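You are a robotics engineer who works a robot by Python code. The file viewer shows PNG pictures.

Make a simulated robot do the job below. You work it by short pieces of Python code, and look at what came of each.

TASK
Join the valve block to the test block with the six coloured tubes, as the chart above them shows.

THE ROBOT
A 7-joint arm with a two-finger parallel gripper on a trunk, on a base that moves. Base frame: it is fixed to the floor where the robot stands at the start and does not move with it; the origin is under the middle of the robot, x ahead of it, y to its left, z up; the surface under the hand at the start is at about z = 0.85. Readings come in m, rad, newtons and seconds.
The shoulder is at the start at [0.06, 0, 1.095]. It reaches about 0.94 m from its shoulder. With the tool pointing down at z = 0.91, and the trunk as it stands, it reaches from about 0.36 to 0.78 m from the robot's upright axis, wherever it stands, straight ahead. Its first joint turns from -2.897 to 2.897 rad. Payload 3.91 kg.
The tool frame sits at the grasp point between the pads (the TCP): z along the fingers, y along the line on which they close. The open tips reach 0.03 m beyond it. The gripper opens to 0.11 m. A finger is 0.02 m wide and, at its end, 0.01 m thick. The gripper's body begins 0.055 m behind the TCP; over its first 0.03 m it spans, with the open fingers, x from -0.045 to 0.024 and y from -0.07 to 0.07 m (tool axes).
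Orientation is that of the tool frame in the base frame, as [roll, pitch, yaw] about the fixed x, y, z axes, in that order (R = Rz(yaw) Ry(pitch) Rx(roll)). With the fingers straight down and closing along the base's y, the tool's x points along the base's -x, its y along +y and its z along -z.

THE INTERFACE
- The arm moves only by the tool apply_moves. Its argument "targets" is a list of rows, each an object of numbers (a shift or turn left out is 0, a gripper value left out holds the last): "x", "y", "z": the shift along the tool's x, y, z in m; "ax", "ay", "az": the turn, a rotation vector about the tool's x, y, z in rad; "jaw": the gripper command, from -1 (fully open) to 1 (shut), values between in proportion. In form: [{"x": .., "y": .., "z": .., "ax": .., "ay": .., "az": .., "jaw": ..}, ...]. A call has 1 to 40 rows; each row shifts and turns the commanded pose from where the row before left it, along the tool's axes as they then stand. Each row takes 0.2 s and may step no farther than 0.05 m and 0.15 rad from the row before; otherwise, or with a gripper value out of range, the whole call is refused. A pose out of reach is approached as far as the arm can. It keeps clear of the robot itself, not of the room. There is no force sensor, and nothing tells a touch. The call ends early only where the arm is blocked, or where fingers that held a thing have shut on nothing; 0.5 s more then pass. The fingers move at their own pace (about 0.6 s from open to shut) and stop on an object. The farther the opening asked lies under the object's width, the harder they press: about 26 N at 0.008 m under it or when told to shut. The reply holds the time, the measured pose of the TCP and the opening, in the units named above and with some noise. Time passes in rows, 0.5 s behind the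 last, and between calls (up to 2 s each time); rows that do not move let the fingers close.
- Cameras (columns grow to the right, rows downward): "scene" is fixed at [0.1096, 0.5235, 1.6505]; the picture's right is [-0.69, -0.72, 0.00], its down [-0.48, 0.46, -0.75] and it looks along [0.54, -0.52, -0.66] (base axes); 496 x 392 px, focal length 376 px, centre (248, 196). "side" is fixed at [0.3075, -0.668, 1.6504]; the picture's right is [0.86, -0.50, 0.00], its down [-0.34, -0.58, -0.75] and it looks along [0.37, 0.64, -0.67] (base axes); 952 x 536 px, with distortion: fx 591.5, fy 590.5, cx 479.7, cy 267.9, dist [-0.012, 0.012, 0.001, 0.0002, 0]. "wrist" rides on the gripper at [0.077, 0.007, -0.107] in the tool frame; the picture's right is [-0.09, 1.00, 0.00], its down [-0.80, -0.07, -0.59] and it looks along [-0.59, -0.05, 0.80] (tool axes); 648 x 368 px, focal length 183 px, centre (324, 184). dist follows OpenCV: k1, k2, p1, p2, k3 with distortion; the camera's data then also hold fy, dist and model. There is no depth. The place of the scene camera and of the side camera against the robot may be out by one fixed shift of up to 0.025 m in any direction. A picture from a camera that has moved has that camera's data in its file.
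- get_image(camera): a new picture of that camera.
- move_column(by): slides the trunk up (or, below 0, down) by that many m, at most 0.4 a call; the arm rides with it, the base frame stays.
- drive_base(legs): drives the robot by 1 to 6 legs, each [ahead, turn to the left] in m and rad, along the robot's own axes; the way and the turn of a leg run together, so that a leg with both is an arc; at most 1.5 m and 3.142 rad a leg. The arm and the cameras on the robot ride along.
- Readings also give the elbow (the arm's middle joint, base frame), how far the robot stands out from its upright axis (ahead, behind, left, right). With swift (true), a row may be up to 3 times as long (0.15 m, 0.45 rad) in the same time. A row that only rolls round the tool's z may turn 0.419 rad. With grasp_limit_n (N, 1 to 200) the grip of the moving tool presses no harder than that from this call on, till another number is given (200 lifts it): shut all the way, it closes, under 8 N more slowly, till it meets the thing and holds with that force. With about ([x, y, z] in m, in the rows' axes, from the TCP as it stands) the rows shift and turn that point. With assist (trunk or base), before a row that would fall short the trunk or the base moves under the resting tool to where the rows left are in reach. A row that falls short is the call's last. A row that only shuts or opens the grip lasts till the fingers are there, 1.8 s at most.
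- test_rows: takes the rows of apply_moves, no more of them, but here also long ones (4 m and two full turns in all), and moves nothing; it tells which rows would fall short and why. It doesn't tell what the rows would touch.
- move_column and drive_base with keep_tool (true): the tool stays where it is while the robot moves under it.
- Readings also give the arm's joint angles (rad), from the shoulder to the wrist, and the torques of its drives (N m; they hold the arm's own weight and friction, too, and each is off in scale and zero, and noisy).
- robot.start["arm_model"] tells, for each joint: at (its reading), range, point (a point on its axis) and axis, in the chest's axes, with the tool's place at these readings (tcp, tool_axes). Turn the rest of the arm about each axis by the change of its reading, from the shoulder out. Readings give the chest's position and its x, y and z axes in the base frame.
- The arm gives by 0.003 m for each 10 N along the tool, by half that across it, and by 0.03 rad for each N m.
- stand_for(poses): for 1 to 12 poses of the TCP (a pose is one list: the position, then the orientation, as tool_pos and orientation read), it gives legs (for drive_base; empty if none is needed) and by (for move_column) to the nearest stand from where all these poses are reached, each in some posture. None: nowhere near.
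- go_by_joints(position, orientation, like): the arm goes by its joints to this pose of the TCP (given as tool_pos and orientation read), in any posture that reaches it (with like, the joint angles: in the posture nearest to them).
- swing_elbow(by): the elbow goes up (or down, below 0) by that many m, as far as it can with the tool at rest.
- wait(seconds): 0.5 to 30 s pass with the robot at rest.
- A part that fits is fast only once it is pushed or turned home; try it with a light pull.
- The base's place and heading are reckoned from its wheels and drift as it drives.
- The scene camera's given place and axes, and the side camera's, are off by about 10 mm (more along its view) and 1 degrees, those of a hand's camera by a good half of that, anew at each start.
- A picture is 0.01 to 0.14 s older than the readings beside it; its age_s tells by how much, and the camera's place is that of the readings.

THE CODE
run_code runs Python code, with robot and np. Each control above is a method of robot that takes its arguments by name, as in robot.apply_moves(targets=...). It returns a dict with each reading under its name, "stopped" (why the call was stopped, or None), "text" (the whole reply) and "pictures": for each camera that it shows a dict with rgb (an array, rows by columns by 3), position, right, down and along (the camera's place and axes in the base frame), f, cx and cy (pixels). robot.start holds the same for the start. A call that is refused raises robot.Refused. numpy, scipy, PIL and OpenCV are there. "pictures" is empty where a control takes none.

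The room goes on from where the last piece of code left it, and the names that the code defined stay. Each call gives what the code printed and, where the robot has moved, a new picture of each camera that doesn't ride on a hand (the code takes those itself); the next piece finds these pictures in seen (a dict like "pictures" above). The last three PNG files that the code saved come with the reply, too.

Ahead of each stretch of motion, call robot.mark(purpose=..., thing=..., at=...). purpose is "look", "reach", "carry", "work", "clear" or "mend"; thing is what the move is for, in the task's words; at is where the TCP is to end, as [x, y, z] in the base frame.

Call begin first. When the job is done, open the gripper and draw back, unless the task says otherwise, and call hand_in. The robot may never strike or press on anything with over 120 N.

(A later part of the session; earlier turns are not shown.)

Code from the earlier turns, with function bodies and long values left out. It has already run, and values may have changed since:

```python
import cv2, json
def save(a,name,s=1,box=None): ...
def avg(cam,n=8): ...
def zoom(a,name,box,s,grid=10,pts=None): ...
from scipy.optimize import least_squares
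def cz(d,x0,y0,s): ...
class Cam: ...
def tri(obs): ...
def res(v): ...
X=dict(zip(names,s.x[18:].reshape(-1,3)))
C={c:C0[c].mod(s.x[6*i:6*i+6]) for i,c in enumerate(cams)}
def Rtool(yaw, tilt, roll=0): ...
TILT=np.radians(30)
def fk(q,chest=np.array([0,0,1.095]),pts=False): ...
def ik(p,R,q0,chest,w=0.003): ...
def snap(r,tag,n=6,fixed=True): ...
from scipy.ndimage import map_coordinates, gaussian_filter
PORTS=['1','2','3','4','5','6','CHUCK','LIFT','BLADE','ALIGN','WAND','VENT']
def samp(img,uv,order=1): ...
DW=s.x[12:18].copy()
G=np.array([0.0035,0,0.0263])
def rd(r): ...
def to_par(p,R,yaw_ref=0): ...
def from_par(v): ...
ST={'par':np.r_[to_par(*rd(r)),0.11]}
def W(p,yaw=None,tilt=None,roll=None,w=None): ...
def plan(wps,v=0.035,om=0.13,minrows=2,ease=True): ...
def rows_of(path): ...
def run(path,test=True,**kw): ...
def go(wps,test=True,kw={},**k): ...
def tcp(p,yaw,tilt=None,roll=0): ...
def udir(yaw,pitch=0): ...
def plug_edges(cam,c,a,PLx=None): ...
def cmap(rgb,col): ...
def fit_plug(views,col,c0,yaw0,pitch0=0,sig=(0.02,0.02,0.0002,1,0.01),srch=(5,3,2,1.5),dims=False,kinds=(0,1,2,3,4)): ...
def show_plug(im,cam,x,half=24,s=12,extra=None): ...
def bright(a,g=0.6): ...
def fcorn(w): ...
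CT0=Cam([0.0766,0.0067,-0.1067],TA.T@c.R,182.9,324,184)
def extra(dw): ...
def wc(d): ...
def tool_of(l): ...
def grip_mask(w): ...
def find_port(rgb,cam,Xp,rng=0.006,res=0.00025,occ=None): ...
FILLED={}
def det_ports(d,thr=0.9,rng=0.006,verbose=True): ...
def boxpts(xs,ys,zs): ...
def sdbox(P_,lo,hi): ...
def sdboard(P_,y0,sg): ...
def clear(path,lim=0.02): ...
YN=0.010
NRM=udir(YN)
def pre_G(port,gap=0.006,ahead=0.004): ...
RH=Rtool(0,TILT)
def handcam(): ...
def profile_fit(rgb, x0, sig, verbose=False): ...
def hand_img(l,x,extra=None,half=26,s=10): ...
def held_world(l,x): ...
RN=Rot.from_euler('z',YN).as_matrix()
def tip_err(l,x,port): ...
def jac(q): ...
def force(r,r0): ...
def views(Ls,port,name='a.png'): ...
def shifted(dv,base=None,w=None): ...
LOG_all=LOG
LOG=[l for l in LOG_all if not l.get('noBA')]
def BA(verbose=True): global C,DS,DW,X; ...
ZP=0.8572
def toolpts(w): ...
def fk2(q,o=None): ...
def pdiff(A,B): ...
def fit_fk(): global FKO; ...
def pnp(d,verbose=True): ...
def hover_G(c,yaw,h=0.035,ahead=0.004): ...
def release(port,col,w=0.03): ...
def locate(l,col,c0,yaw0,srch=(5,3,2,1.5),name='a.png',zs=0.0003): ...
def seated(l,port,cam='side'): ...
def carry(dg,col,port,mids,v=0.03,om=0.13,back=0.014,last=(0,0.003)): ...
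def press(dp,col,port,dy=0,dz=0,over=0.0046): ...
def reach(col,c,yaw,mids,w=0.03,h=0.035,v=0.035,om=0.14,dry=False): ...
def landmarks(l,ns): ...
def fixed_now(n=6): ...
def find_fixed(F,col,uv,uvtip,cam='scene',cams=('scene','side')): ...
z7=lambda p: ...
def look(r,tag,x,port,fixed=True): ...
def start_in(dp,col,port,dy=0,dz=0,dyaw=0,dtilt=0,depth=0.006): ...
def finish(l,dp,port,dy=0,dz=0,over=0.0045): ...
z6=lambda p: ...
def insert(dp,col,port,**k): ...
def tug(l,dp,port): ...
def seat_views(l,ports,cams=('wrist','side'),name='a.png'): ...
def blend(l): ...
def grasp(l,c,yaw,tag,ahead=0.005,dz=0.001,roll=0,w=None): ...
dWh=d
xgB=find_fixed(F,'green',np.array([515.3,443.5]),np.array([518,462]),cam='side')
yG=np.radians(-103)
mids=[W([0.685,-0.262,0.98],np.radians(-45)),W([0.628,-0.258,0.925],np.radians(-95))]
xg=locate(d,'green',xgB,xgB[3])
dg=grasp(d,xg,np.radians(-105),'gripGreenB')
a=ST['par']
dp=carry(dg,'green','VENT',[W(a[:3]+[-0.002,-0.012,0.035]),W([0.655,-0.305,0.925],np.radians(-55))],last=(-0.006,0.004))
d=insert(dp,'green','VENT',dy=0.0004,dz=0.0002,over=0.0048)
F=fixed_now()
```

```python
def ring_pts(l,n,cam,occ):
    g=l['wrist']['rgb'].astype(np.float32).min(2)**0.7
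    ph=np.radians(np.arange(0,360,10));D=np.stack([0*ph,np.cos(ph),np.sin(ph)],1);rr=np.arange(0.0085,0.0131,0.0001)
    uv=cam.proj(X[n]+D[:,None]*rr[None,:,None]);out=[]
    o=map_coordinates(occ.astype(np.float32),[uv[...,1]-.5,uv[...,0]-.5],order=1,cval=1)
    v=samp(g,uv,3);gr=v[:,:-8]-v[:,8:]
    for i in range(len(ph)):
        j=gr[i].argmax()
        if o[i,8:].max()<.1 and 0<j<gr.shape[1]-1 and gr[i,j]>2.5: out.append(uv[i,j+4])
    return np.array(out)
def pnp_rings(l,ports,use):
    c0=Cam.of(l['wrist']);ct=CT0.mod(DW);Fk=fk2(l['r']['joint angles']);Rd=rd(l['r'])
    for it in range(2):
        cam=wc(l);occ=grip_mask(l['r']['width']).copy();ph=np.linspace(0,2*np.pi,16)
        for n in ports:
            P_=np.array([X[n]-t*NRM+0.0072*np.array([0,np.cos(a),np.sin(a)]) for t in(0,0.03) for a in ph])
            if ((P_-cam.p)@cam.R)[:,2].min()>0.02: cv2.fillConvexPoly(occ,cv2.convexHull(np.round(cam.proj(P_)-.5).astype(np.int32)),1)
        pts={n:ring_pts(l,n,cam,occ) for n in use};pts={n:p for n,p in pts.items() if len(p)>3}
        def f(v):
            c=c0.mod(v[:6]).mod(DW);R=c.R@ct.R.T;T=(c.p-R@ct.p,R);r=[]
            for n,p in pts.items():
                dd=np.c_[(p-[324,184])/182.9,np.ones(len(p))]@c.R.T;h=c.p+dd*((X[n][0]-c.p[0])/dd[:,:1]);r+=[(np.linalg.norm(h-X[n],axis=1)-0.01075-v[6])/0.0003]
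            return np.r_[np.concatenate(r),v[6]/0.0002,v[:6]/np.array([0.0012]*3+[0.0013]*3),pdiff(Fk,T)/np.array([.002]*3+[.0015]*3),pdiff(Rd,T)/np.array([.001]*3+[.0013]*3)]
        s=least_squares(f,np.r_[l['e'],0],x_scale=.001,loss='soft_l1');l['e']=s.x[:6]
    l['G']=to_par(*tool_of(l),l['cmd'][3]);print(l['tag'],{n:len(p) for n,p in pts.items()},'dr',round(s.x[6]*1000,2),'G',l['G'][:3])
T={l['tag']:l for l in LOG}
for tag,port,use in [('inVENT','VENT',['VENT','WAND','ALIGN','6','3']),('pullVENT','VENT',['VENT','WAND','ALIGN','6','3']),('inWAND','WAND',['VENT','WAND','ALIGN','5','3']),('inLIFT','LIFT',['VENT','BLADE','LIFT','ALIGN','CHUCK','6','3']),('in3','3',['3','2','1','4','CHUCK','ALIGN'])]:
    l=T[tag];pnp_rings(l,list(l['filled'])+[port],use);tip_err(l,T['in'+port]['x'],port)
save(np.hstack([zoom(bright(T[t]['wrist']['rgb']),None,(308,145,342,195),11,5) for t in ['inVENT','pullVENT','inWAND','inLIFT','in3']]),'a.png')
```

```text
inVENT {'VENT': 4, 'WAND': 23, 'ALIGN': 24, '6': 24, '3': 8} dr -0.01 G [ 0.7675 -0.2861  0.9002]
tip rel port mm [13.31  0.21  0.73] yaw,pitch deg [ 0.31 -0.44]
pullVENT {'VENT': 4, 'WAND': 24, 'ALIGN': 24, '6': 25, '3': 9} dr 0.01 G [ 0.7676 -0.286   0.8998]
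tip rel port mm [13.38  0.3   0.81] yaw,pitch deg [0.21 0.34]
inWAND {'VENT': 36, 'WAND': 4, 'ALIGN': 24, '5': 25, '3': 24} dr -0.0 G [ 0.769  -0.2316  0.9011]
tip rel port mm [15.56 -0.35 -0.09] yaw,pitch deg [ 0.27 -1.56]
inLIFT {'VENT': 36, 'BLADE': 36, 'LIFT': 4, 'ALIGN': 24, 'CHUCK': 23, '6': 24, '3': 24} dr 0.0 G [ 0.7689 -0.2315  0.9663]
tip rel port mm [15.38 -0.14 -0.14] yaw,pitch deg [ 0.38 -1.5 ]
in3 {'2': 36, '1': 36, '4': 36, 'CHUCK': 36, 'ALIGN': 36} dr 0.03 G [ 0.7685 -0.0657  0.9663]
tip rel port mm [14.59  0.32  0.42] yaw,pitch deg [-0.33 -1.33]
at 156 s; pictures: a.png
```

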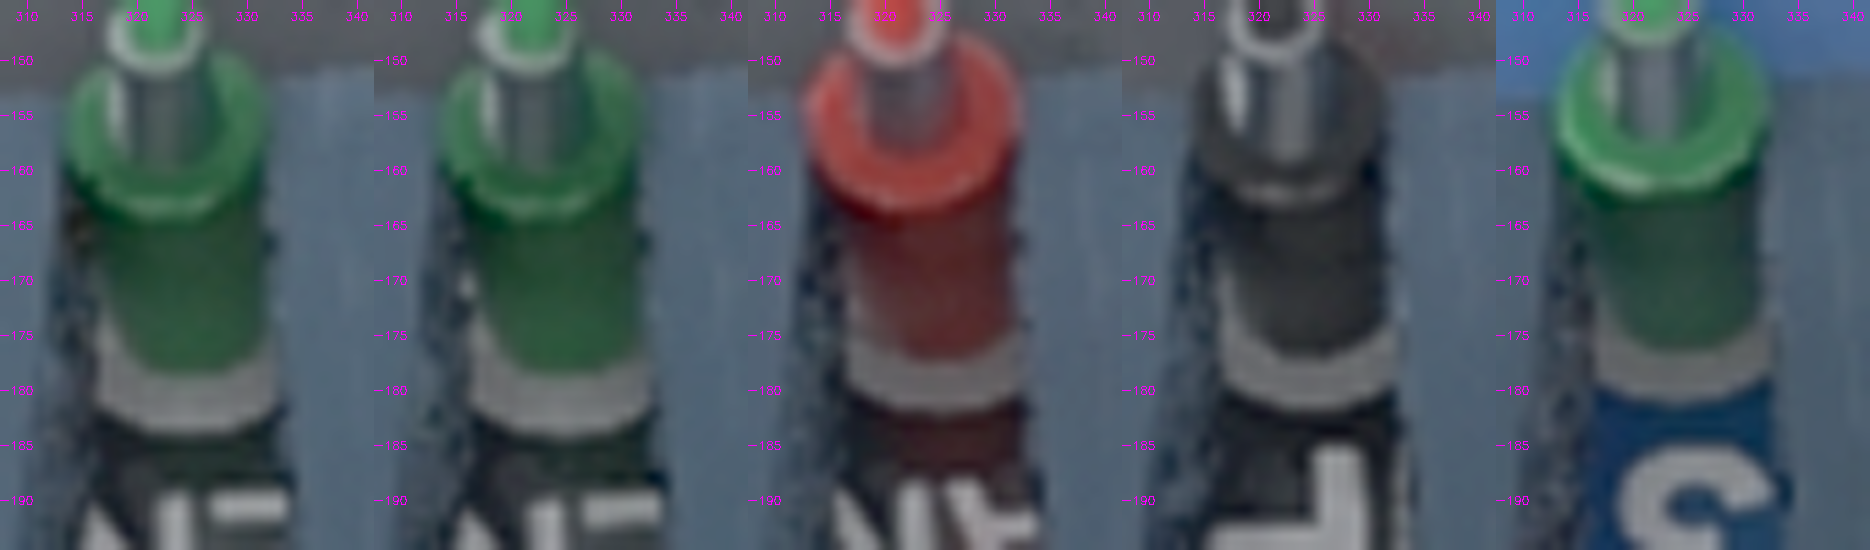

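```python
r=run([shifted([0.005,0,-0.0003]),shifted([0.0105,0,-0.0007])]);l=look(r,'inVENT2',T['inVENT']['x'],'VENT');print(force(r,dp['r']))
pnp_rings(l,list(l['filled'])+['VENT'],['VENT','WAND','ALIGN','6','3']);tip_err(l,T['inVENT']['x'],'VENT');l2=l
save(np.hstack([zoom(bright(t['wrist']['rgb']),None,(308,145,342,195),11,5) for t in [T['inVENT'],l]]),'a.png')
```

```text
t 156.8 rows 2 stop None G [ 0.7683 -0.2862  0.9009] err mm/mrad [ -8.5  -0.2   0.6   5.8 -14.6   5.8] w 0.0123 
   q [0.646, 0.553, 0.099, 1.648, 0.431, 0.559, -0.906] tau [-2.56, -21.04, 4.55, -14.48, 1.83, -4.22, -0.03] chest [0.1476, 0.0001, 0.9743]
pnp 0 rms - G [ 0.7687 -0.2862  0.9002] off [ -8.1  -0.2  -0.1   6.  -16.6   6.2]
in hand [0.005  0.0004 0.0106]
tip rel port mm [14.45  0.12  0.77] yaw,pitch deg [ 0.35 -0.35]
[22.349  -4.6044 -4.4621]
inVENT2 {'VENT': 4, 'WAND': 23, 'ALIGN': 23, '6': 24, '3': 8} dr -0.0 G [ 0.7678 -0.2862  0.9002]
tip rel port mm [13.58  0.14  0.53] yaw,pitch deg [ 0.36 -0.68]
at 157 s; pictures: scene, side, a.png
```

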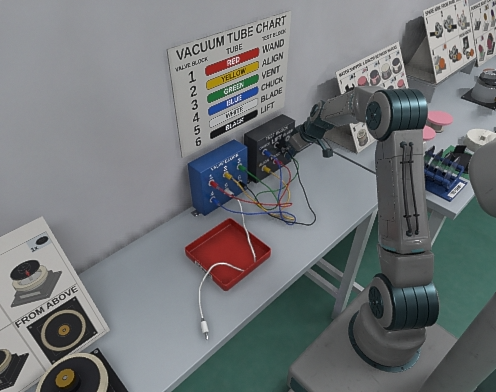

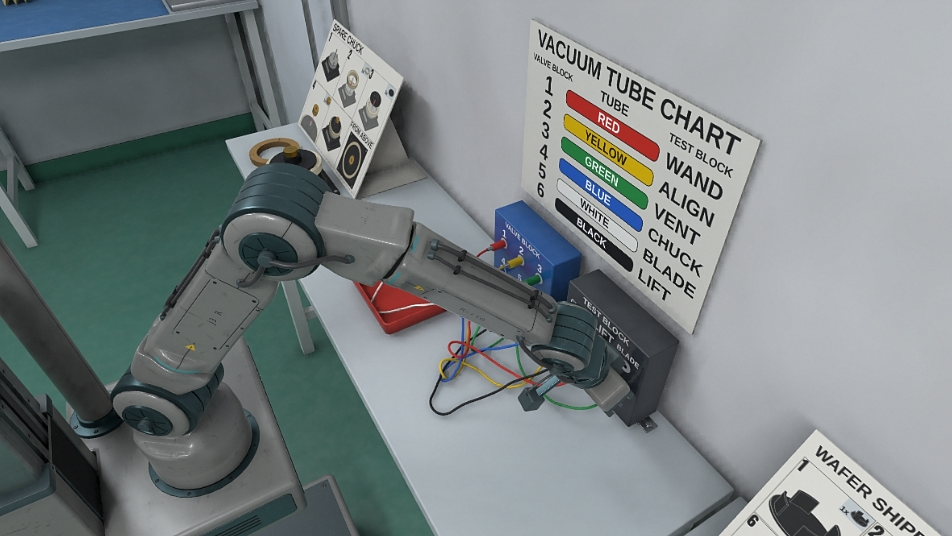

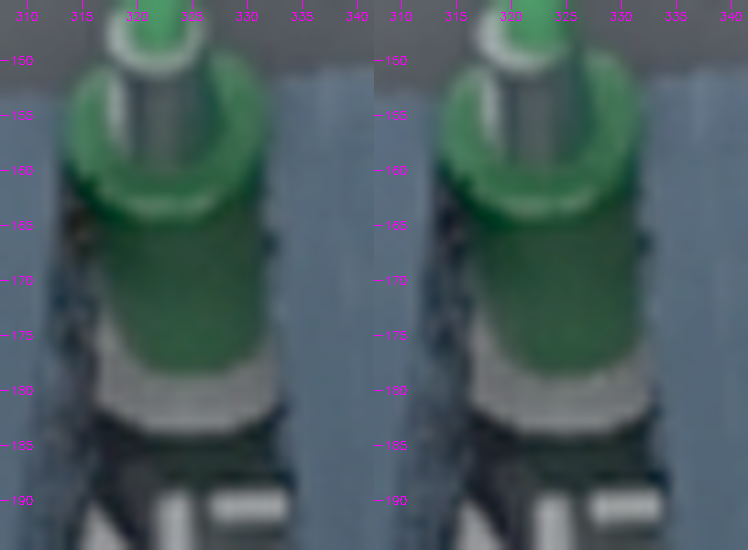

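```python
r=run([shifted([-0.007,0,0.0004]),shifted([-0.0119,0,0.0007])]);l=look(r,'pullVENT2',T['inVENT']['x'],'VENT');print(force(r,dp['r']))
pnp_rings(l,list(l['filled'])+['VENT'],['VENT','WAND','ALIGN','6','3']);tip_err(l,T['inVENT']['x'],'VENT')
save(np.hstack([zoom(bright(t['wrist']['rgb']),None,(308,145,342,195),11,5) for t in [l2,l]]),'a.png')
ls=T['pullLIFT']
vs=[(dWh['wrist']['rgb'],wc(dWh)),(ls['side']['rgb'],C['side']),(F['scene']['rgb'],C['scene'])]
c0=C['scene'].hit(np.array([356,446])/12+[175,290],ZP)
xw,e=fit_plug(vs,'white',c0,np.radians(155),-0.03,sig=(.003,.003,.001,.1,.1),srch=(2.5,2,1.5),kinds=(0,1,2));print(xw[:3],np.degrees(xw[3:5]),e)
save(np.hstack([show_plug(im,cm,xw,h,s_) for (im,cm),h,s_ in zip(vs,(30,16,12),(8,15,20))]),'b.png')
```

```text
t 157.5 rows 2 stop None G [ 0.7669 -0.2858  0.9001] err mm/mrad [ 1.9  0.3 -0.9  0.8  1.4 -3.1] w 0.0123 
   q [0.665, 0.539, 0.117, 1.679, 0.449, 0.522, -0.93] tau [0.74, -20.52, 1.34, -5.18, -0.05, 1.24, -0.14] chest [0.1506, 0.0007, 0.9744]
pnp 0 rms - G [ 0.7666 -0.2865  0.9   ] off [ 1.7 -0.4 -1.   0.3  1.9 -3. ]
in hand [0.0052 0.0004 0.0113]
tip rel port mm [12.51 -0.31  1.22] yaw,pitch deg [0.02 0.76]
[-5.7498  3.9071 -1.776 ]
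pullVENT2 {'VENT': 4, 'WAND': 24, 'ALIGN': 23, '6': 25, '3': 8} dr -0.0 G [ 0.7672 -0.2862  0.8998]
tip rel port mm [12.99  0.03  0.83] yaw,pitch deg [0.03 0.38]
[0.4982 0.3074 0.8584] [157.336    0.8804] 0.2963063491581467
at 158 s; pictures: scene, side, a.png, b.png
```

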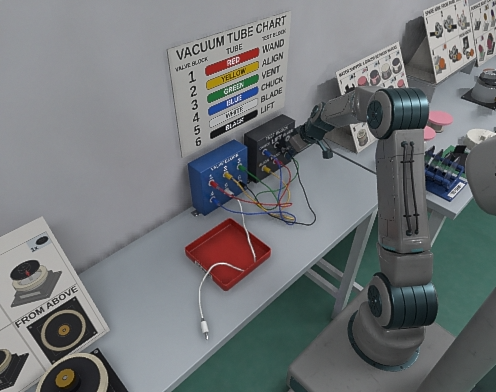

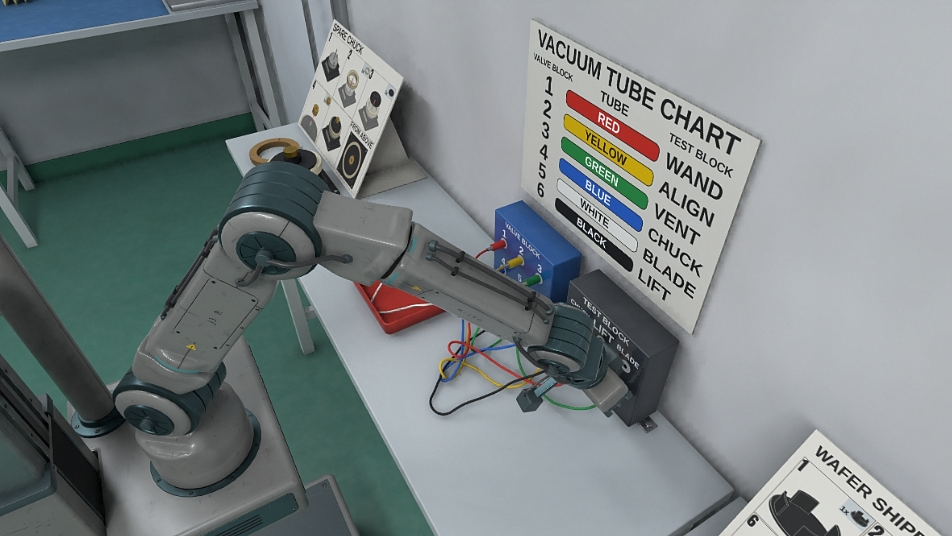

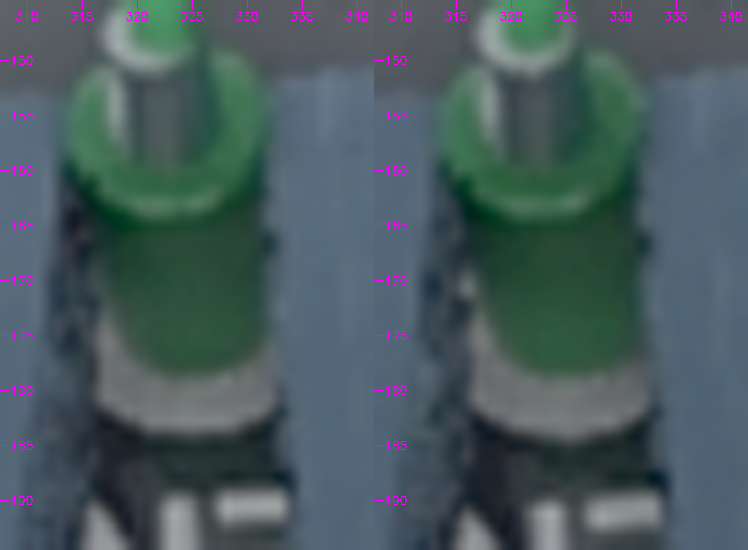

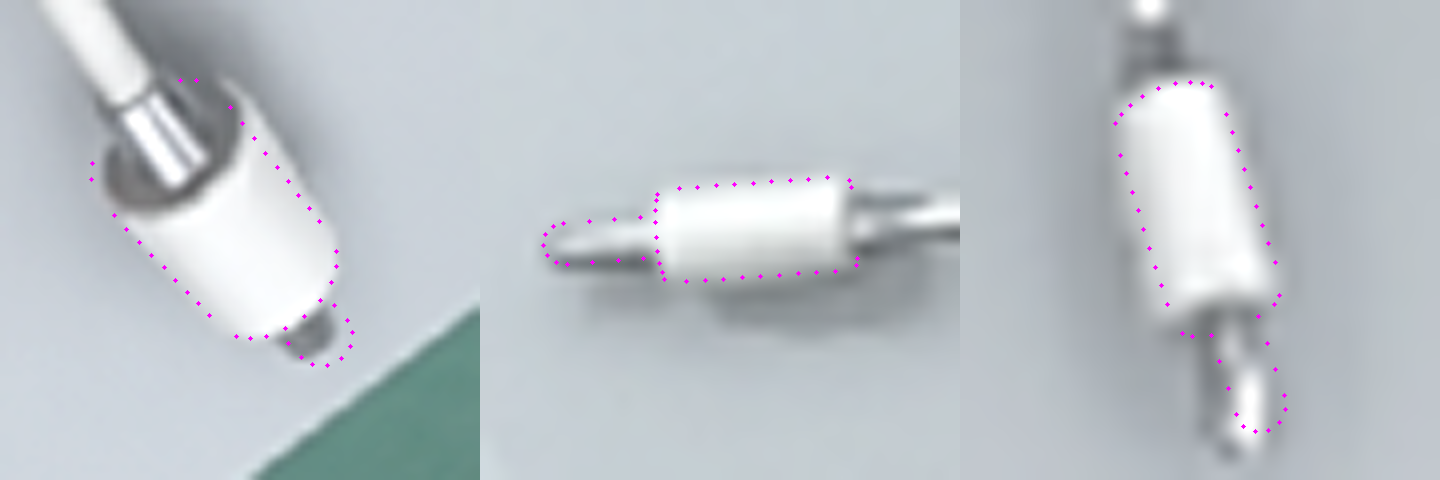

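```python
T={l['tag']:l for l in LOG}
def band(l):
    im=l['wrist']['rgb'].astype(np.float32).min(2)**0.7;v=np.arange(168,190,0.05)
    p=np.mean([samp(im,np.stack([0*v+u,v],-1),3) for u in(324,325,326)],0);g=p[24:]-p[:-24];vv=v[12:-12]
    j=g[vv<186].argmin();i=np.where((vv<vv[j])&(vv>vv[j]-8),g,-9).argmax();return round(vv[i],2),round(vv[j],2),round(vv[j]-vv[i],2)
import io,contextlib
for a_,b_,port in [('in6b','pull6b','6')]+[('in'+p,'pull'+p,p) for p in ['5','3','2','ALIGN','CHUCK','4','1','WAND','LIFT','VENT']]+[('inVENT2','pullVENT2','VENT')]:
    TT={**{l['tag']:l for l in LOG_all},**T};A,B=TT[a_],TT[b_];Gs=[]
    for l in(A,B):
        l.setdefault('cmd',ST['par'])
        with contextlib.redirect_stdout(io.StringIO()): pnp_rings(l,list(l['filled'])+[port],[n for n in PORTS if abs(X[n][1]-X[port][1])<0.23])
        Gs.append(l['G'])
    print(port,'band',band(A),band(B),'dist',round((X[port][0]-Gs[0][0])*1000,2),'moved',np.round((Gs[1]-Gs[0])[[0,2]]*1000,2),'ahead,h',np.round(A['x'][:2]*1000,1),'Gz',round((Gs[0][2]-X[port][2])*1000,2))
```

```text
6 band (np.float64(178.8), np.float64(183.2), np.float64(4.4)) (np.float64(178.85), np.float64(183.25), np.float64(4.4)) dist 18.39 moved [ 0.02 -0.26] ahead,h [ 5.1 -0.1] Gz 1.02
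5 band (np.float64(176.85), np.float64(182.9), np.float64(6.05)) (np.float64(181.35), np.float64(183.1), np.float64(1.75)) dist 17.24 moved [-0.11 -0.46] ahead,h [ 3.5 -0.3] Gz 0.89
3 band (np.float64(177.0), np.float64(181.7), np.float64(4.7)) (np.float64(176.95), np.float64(182.05), np.float64(5.1)) dist 17.05 moved [ 0.   -0.32] ahead,h [ 3.3 -0.6] Gz 1.71
2 band (np.float64(182.8), np.float64(185.95), np.float64(3.15)) (np.float64(183.05), np.float64(185.95), np.float64(2.9)) dist 17.36 moved [-0.03 -0.43] ahead,h [ 4.  -2.6] Gz 4.3
ALIGN band (np.float64(177.7), np.float64(183.05), np.float64(5.35)) (np.float64(177.8), np.float64(183.05), np.float64(5.25)) dist 16.23 moved [ 0.35 -0.2 ] ahead,h [ 3.4 -0.4] Gz 0.27
CHUCK band (np.float64(178.0), np.float64(182.85), np.float64(4.85)) (np.float64(177.95), np.float64(183.2), np.float64(5.25)) dist 18.39 moved [-0.05 -0.41] ahead,h [ 5.4 -0.8] Gz 1.3
4 band (np.float64(177.9), np.float64(182.55), np.float64(4.65)) (np.float64(177.85), np.float64(183.0), np.float64(5.15)) dist 18.17 moved [-0.23 -0.35] ahead,h [ 4.5 -0.5] Gz 1.56
1 band (np.float64(178.2), np.float64(183.15), np.float64(4.95)) (np.float64(178.25), np.float64(183.15), np.float64(4.9)) dist 18.49 moved [-0.12 -0.14] ahead,h [ 5.5 -0.6] Gz 0.91
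WAND band (np.float64(177.9), np.float64(182.35), np.float64(4.45)) (np.float64(177.9), np.float64(182.7), np.float64(4.8)) dist 18.12 moved [ 0.11 -0.32] ahead,h [ 5.3 -0.7] Gz 1.5
LIFT band (np.float64(177.65), np.float64(182.2), np.float64(4.55)) (np.float64(177.7), np.float64(182.25), np.float64(4.55)) dist 18.2 moved [-0.08 -0.23] ahead,h [ 5.2 -1.1] Gz 1.73
VENT band (np.float64(179.1), np.float64(184.3), np.float64(5.2)) (np.float64(179.1), np.float64(184.6), np.float64(5.5)) dist 20.17 moved [ 0.06 -0.36] ahead,h [5.1 0.4] Gz 0.61
VENT band (np.float64(179.25), np.float64(184.3), np.float64(5.05)) (np.float64(179.25), np.float64(184.9), np.float64(5.65)) dist 19.92 moved [-0.58 -0.29] ahead,h [5.  0.4] Gz 0.53
at 158 s; pictures: none, as the robot has not moved
```

```python
def look2(r,tag,port,x):
    l=snap(r,tag);det_ports(l,verbose=False);l['obs'].pop(port,None);pnp(l,False)
    pnp_rings(l,list(l['filled'])+[port],[n for n in PORTS if abs(X[n][1]-X[port][1])<0.23]);l['x']=x;l['t'],l['a']=tip_err(l,x,port)
    l['lag']=RN.T@(l['G'][:3]-ST['par'][:3]);print('dist',round((X[port][0]-l['G'][0])*1000,2),'lag',np.round(l['lag']*1000,1),'band',[float(b) for b in band(l)],'force',force(r,dp['r']));return l
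xV=T['inVENT']['x']
r=run([shifted([-0.0016,0,0])]);l=look2(r,'pullVENT3','VENT',xV)
save(bright(l['wrist']['rgb']),'a.png',2)
```

```text
t 158.0 rows 1 stop None G [ 0.7668 -0.2857  0.9   ] err mm/mrad [ 3.5  0.4 -1.   3.3  8.4 -0.5] w 0.0123 
   q [0.67, 0.538, 0.124, 1.682, 0.456, 0.517, -0.937] tau [1.77, -19.85, -0.48, -3.3, -0.63, 1.91, -0.14] chest [0.1506, 0.0007, 0.9745]
pullVENT3 {'3': 8, '6': 25, 'ALIGN': 24, 'WAND': 24, 'VENT': 4} dr -0.0 G [ 0.7677 -0.286   0.8994]
tip rel port mm [13.48  0.23  0.56] yaw,pitch deg [0.1  0.72]
dist 20.01 lag [ 4.4  0.1 -1.6] band [179.25, 185.05, 5.8] force [-10.8961   3.9729  -2.4529]
at 158 s; pictures: scene, side, a.png
```

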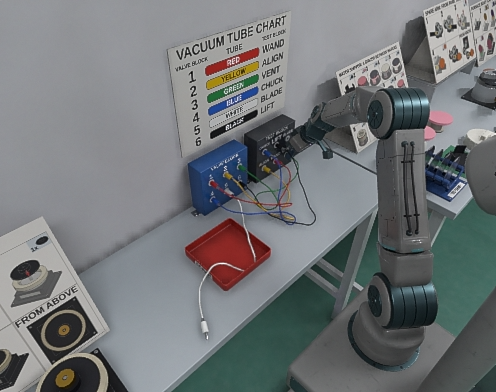

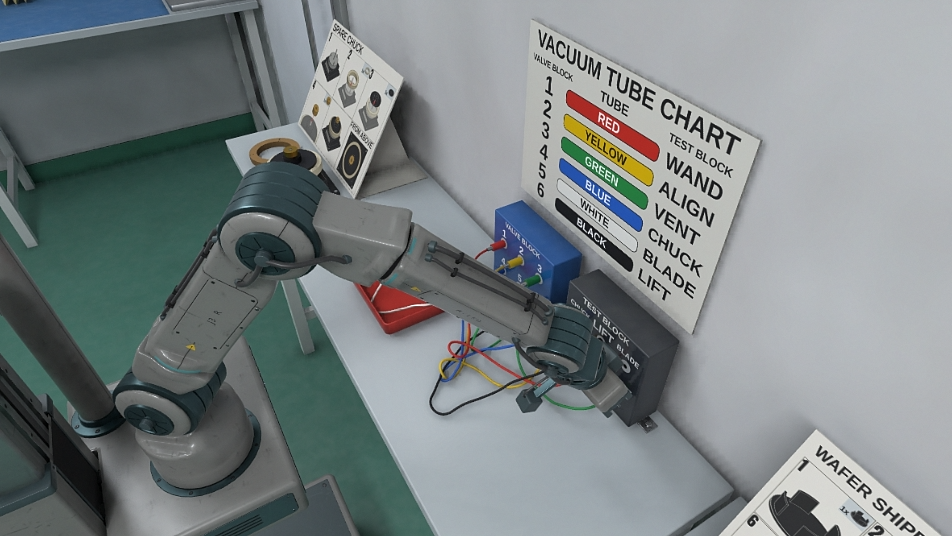

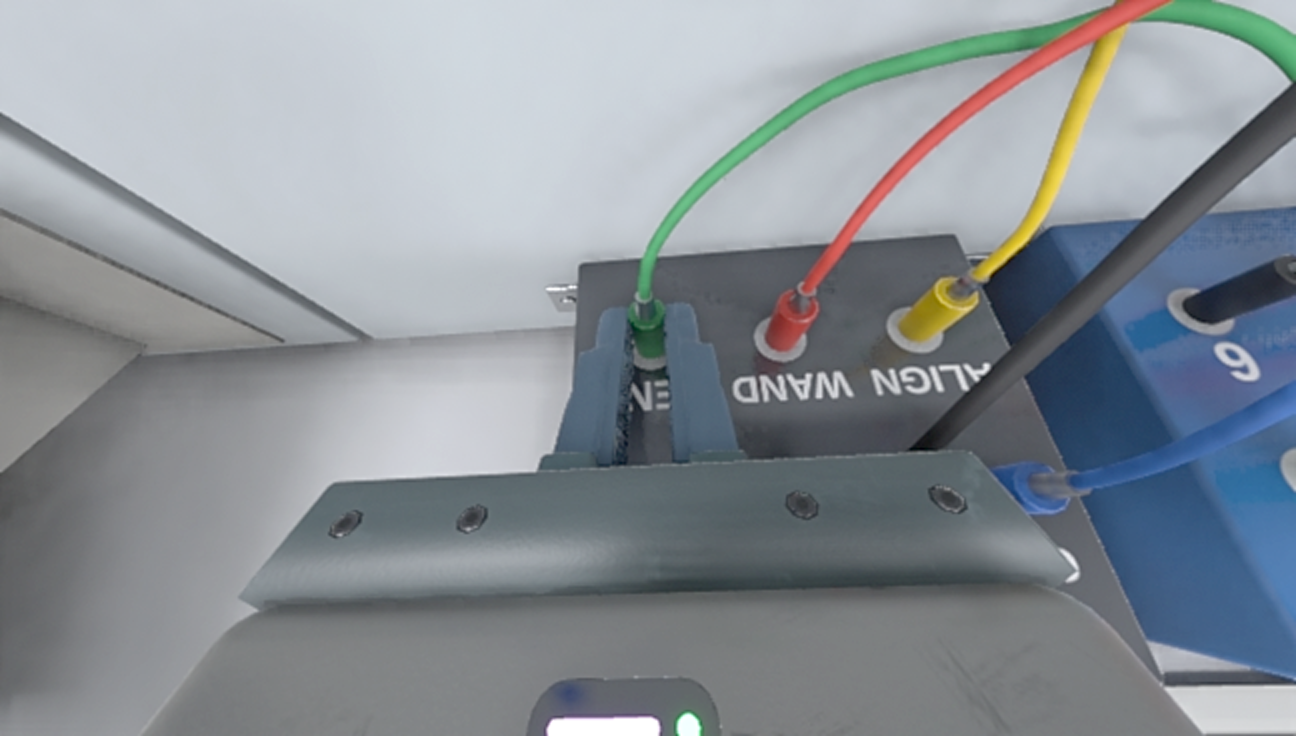

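```python
robot.mark(purpose='clear',thing='green tube',at=tcp(ST['par'][:3],YN))
a=shifted([0.0038,0,0]);b=a.copy();b[6]=0.03;r=run([a,b],test=False);FILLED['VENT']='green'
assert r['width']>0.025
yW=np.radians(155);mids=[W([0.70,-0.26,0.99],np.radians(8)),W([0.60,0.0,1.03],np.radians(70)),W([0.52,0.26,0.95],np.radians(140))]
d=reach('white',xw,yW,mids,v=0.04)
F=fixed_now(8)
seat_views(F,['VENT','WAND','ALIGN','3','CHUCK'],('side',),'a.png')
for p_ in ['VENT','WAND','ALIGN','3','CHUCK']: seated(F,p_)
vs=[(d['wrist']['rgb'],wc(d)),(dWh['wrist']['rgb'],wc(dWh)),(ls['side']['rgb'],C['side']),(ls['scene']['rgb'],C['scene'])]
xw2=xw.copy();xw2[3]=yW;xw2[4]=-0.08
save(np.hstack([show_plug(im,cm,xw2,h,s_) for (im,cm),h,s_ in zip(vs,(24,30,16,12),(10,8,15,20))]),'c.png')
```

```text
t 158.7 rows 2 stop None G [ 0.7658 -0.2874  0.8979] err mm/mrad [-1.3 -1.3 -3.1  0.3 -3.6 -2.2] w 0.0308 
   q [0.66, 0.543, 0.113, 1.674, 0.443, 0.525, -0.923] tau [0.4, -21.75, 0.48, -9.13, 0.14, -0.3, -0.07] chest [0.1487, -0.0004, 0.9749]
clear mm {'finger-test': 6.1, 'finger-plugWAND': 19.8, 'finger-plugLIFT': 18.2, 'finger-plugVENT': 8.3, 'body-test': 18.3, 'body-plugLIFT': 14.7}
t 163.9 rows 23 stop None G [0.5002 0.3041 0.8931] err mm/mrad [-1.7 -1.5 -2.1  0.6  1.4  2.2] w 0.0308 
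   q [0.0, 0.522, 0.735, 1.904, 0.152, 1.068, -2.086] tau [1.13, -17.33, 4.35, -6.89, 0.7, 0.41, -0.08] chest [0.1489, -0.0002, 0.975]
pnp 0 rms - G [0.501  0.3043 0.8927] off [-0.8 -1.3 -2.5  0.4  0.8  1.3]
VENT green gap mm 1.35 rms 0.35
WAND red gap mm 0.85 rms 0.34
ALIGN yellow gap mm 1.02 rms 0.25
3 green gap mm 1.12 rms 0.24
CHUCK blue gap mm 0.66 rms 0.22
at 164 s; pictures: scene, side, b.png, a.png, c.png
```

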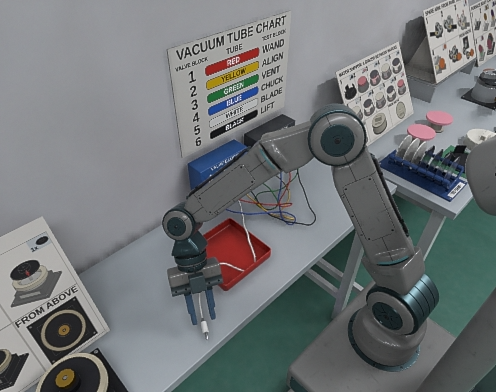

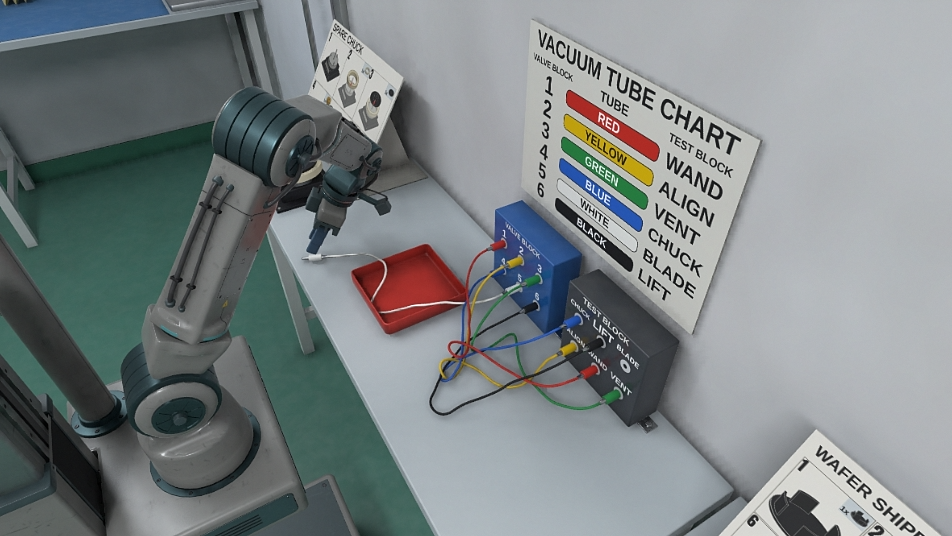

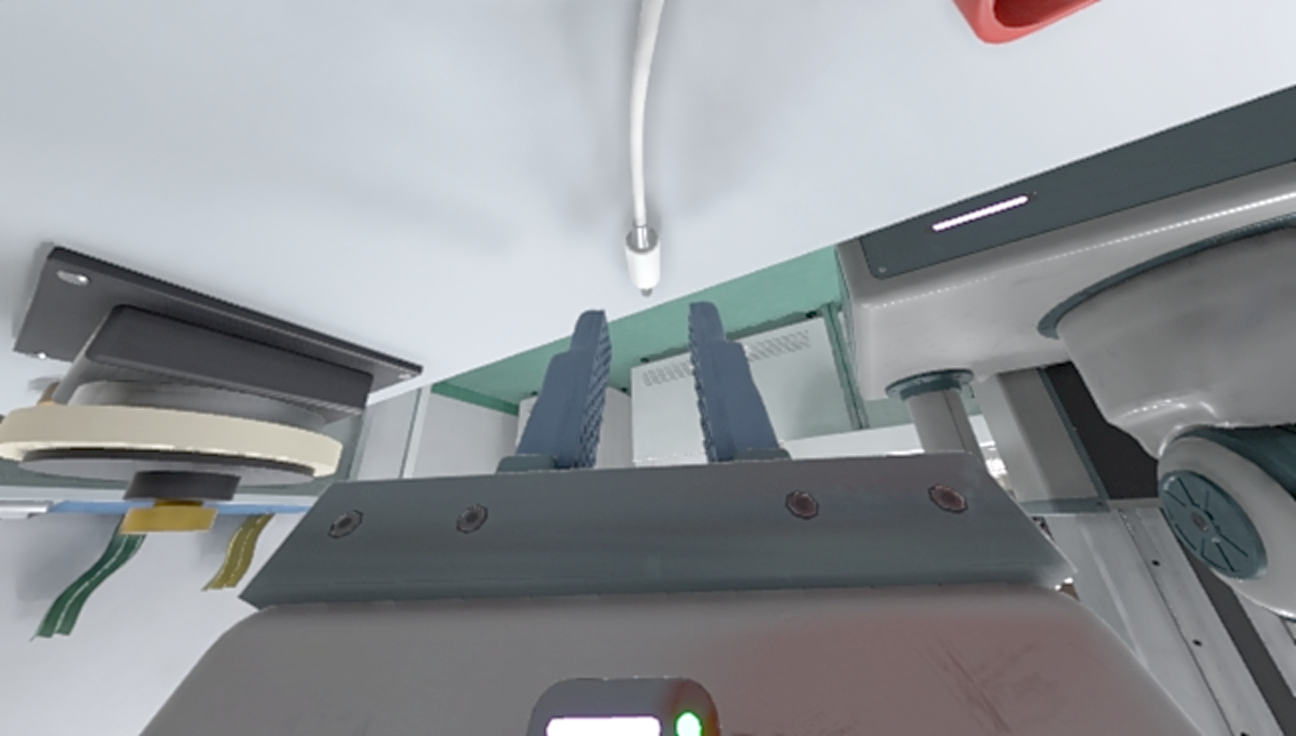

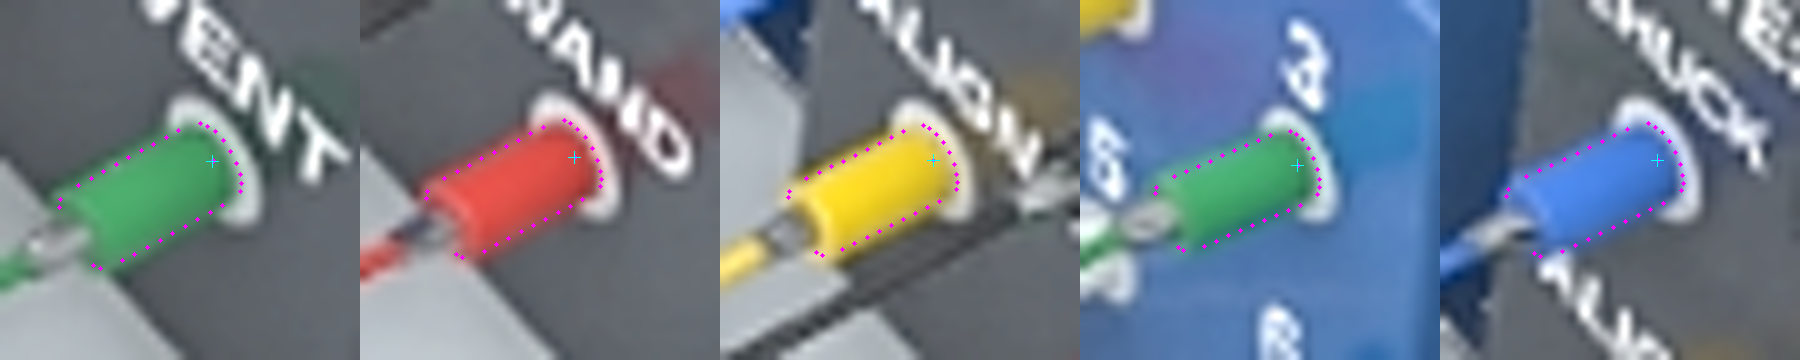

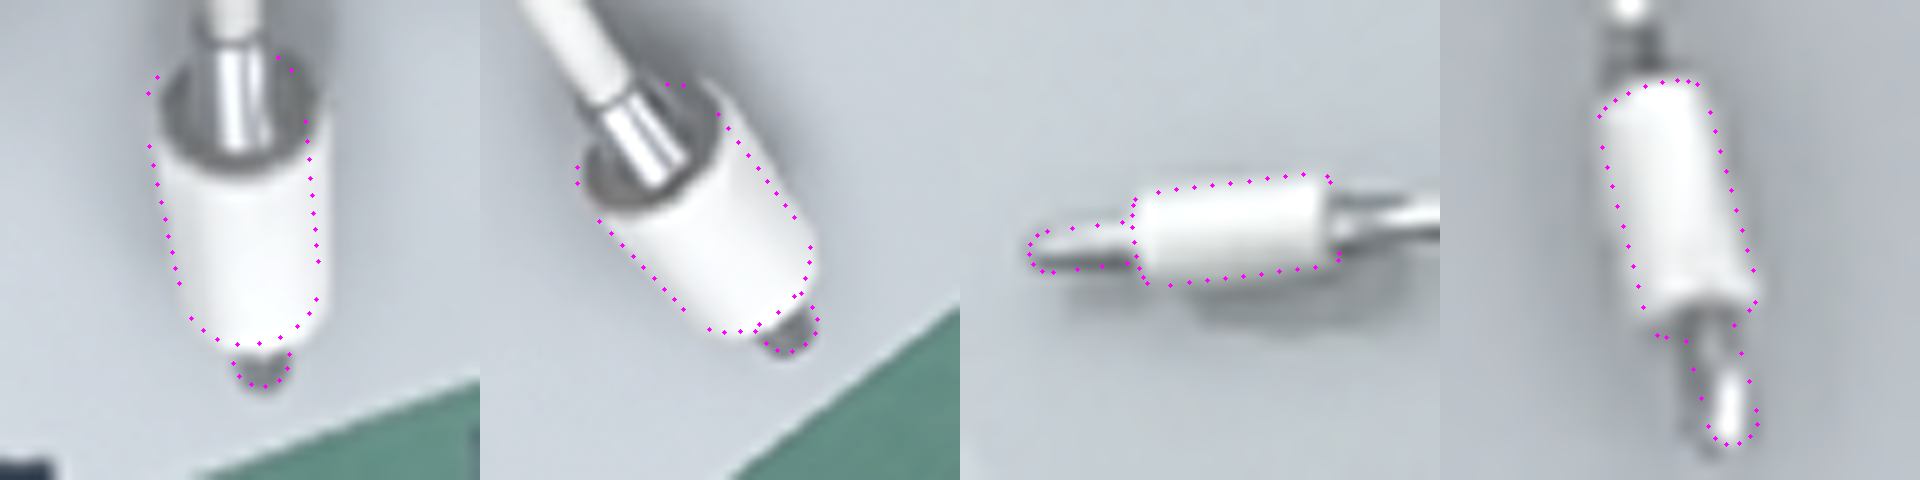

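```python
save(bright(d['wrist']['rgb']),'a.png',2)
save(d['side']['rgb'],'b.png',1.5 if False else 1)
save(d['scene']['rgb'],'c.png',2)
```

```text
at 164 s; pictures: a.png, b.png, c.png
```

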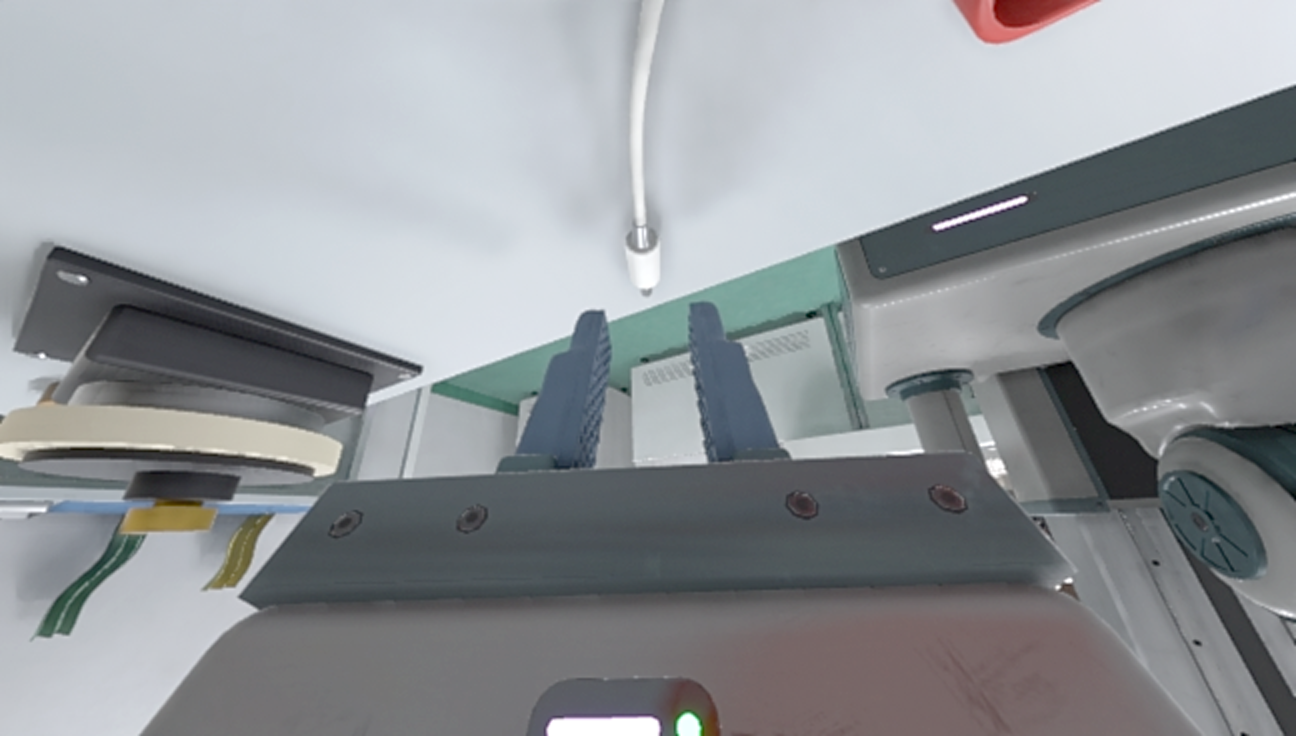

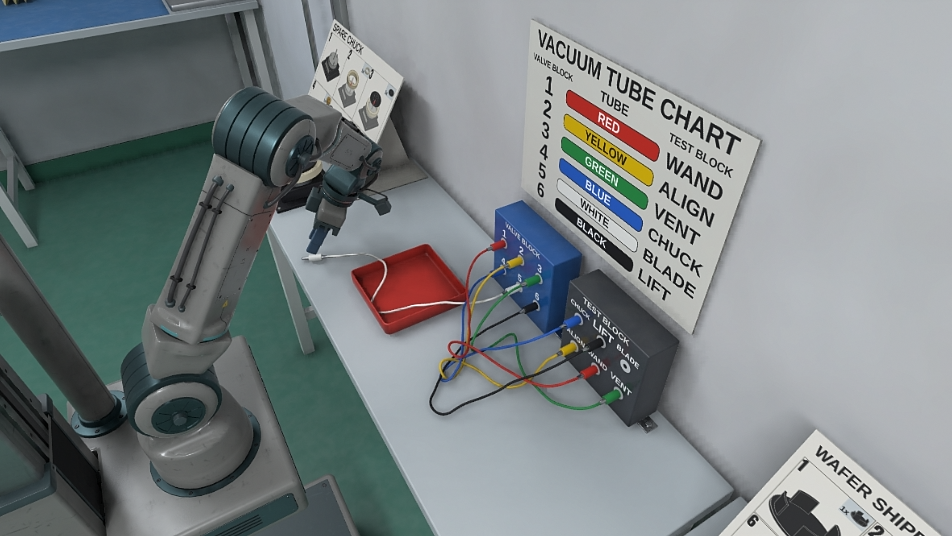

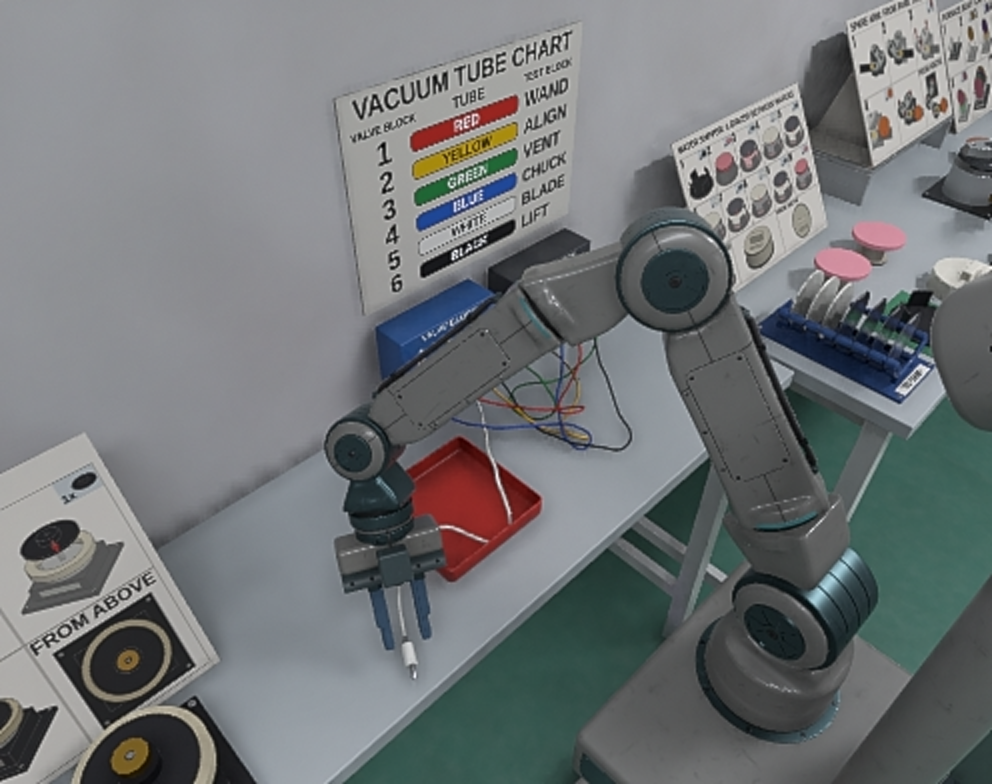

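```python
def grasp2(l,c,yaw,tag,pitch,ahead=0.005,dz=0.001):
    tilt=TILT+pitch
    g=np.array([c[0],c[1],c[2]+dz])-ahead*udir(yaw);off=0.6*l['off'][:3]+0.4*np.array([0,-0.0005,-0.0021]);gc=g-off
    h=ST['par'][2]-gc[2]
    path=list(plan([W(gc+[0,0,h*0.45],yaw,tilt,0),W(gc)],v=0.02));clear(path)
    robot.mark(purpose='reach',thing='white tube',at=tcp(gc,yaw,tilt))
    r=run(path);m=snap(r,tag+'0',n=2,fixed=False);det_ports(m,verbose=False);pnp(m)
    e=g-m['G'][:3];a=ST['par'].copy();rows=[]
    if abs(e[2])>0.001 or abs(e@udir(yaw))>0.0015: a[:3]+=e;rows.append(a.copy());print('corr',e)
    a[6]=0;r=run(rows+[a],test=False);dg=snap(r,tag,fixed=False);det_ports(dg,verbose=False);pnp(dg)
    p,R=tool_of(dg);h=RH@(R.T@(np.array(c)-p)-G);pit=np.arcsin((RH@R.T@udir(yaw,pitch))[2])
    dg['x']=profile_fit(dg['wrist']['rgb'],[h[0],h[2],pit],[.001,.0007,.015]);print('prior',h,pit,'in hand',dg['x'])
    return dg
print(udir(0,-0.08),d['off'],X['5'],X['BLADE'])
dg=grasp2(d,[0.4977,0.3070,0.8579],np.radians(154.3),'gW2',-0.072)
save(bright(dg['wrist']['rgb']),'a.png',2);save(hand_img(dg,dg['x'],None,24,14),'c.png')
```

```text
[ 0.9968  0.     -0.0799] [-0.0008 -0.0013 -0.0025  0.0004  0.0008  0.0013] [ 0.7851 -0.011   0.8995] [ 0.7877 -0.2859  0.9646]
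clear mm {'finger-table': 4.1}
t 165.2 rows 4 stop None G [0.5019 0.3054 0.8584] err mm/mrad [-0.8 -0.5 -2.8  2.4 -0.6  5.9] w 0.0308 
   q [-0.054, 0.546, 0.696, 1.95, 0.084, 0.951, -2.04] tau [0.78, -17.38, 4.07, -6.47, 0.38, 0.23, -0.11] chest [0.1489, -0.0002, 0.975]
pnp 0 rms - G [0.5023 0.3053 0.8584] off [-0.4 -0.5 -2.9  3.  -0.7  5.4]
t 165.7 rows 1 stop None G [0.502  0.3055 0.8582] err mm/mrad [-0.7 -0.4 -3.   2.4 -0.6  5.9] w 0.0124 
   q [-0.054, 0.546, 0.696, 1.95, 0.084, 0.951, -2.039] tau [0.67, -17.87, 4.17, -6.56, 0.47, 0.38, -0.1] chest [0.149, -0.0002, 0.975]
pnp 0 rms - G [0.5023 0.3054 0.8582] off [-0.4 -0.5 -3.   2.8 -0.7  5.6]
prior [0.0049 0.0005 0.    ] 0.0007544607915934029 in hand [0.005  0.0003 0.0056]
at 166 s; pictures: scene, side, a.png, c.png
```

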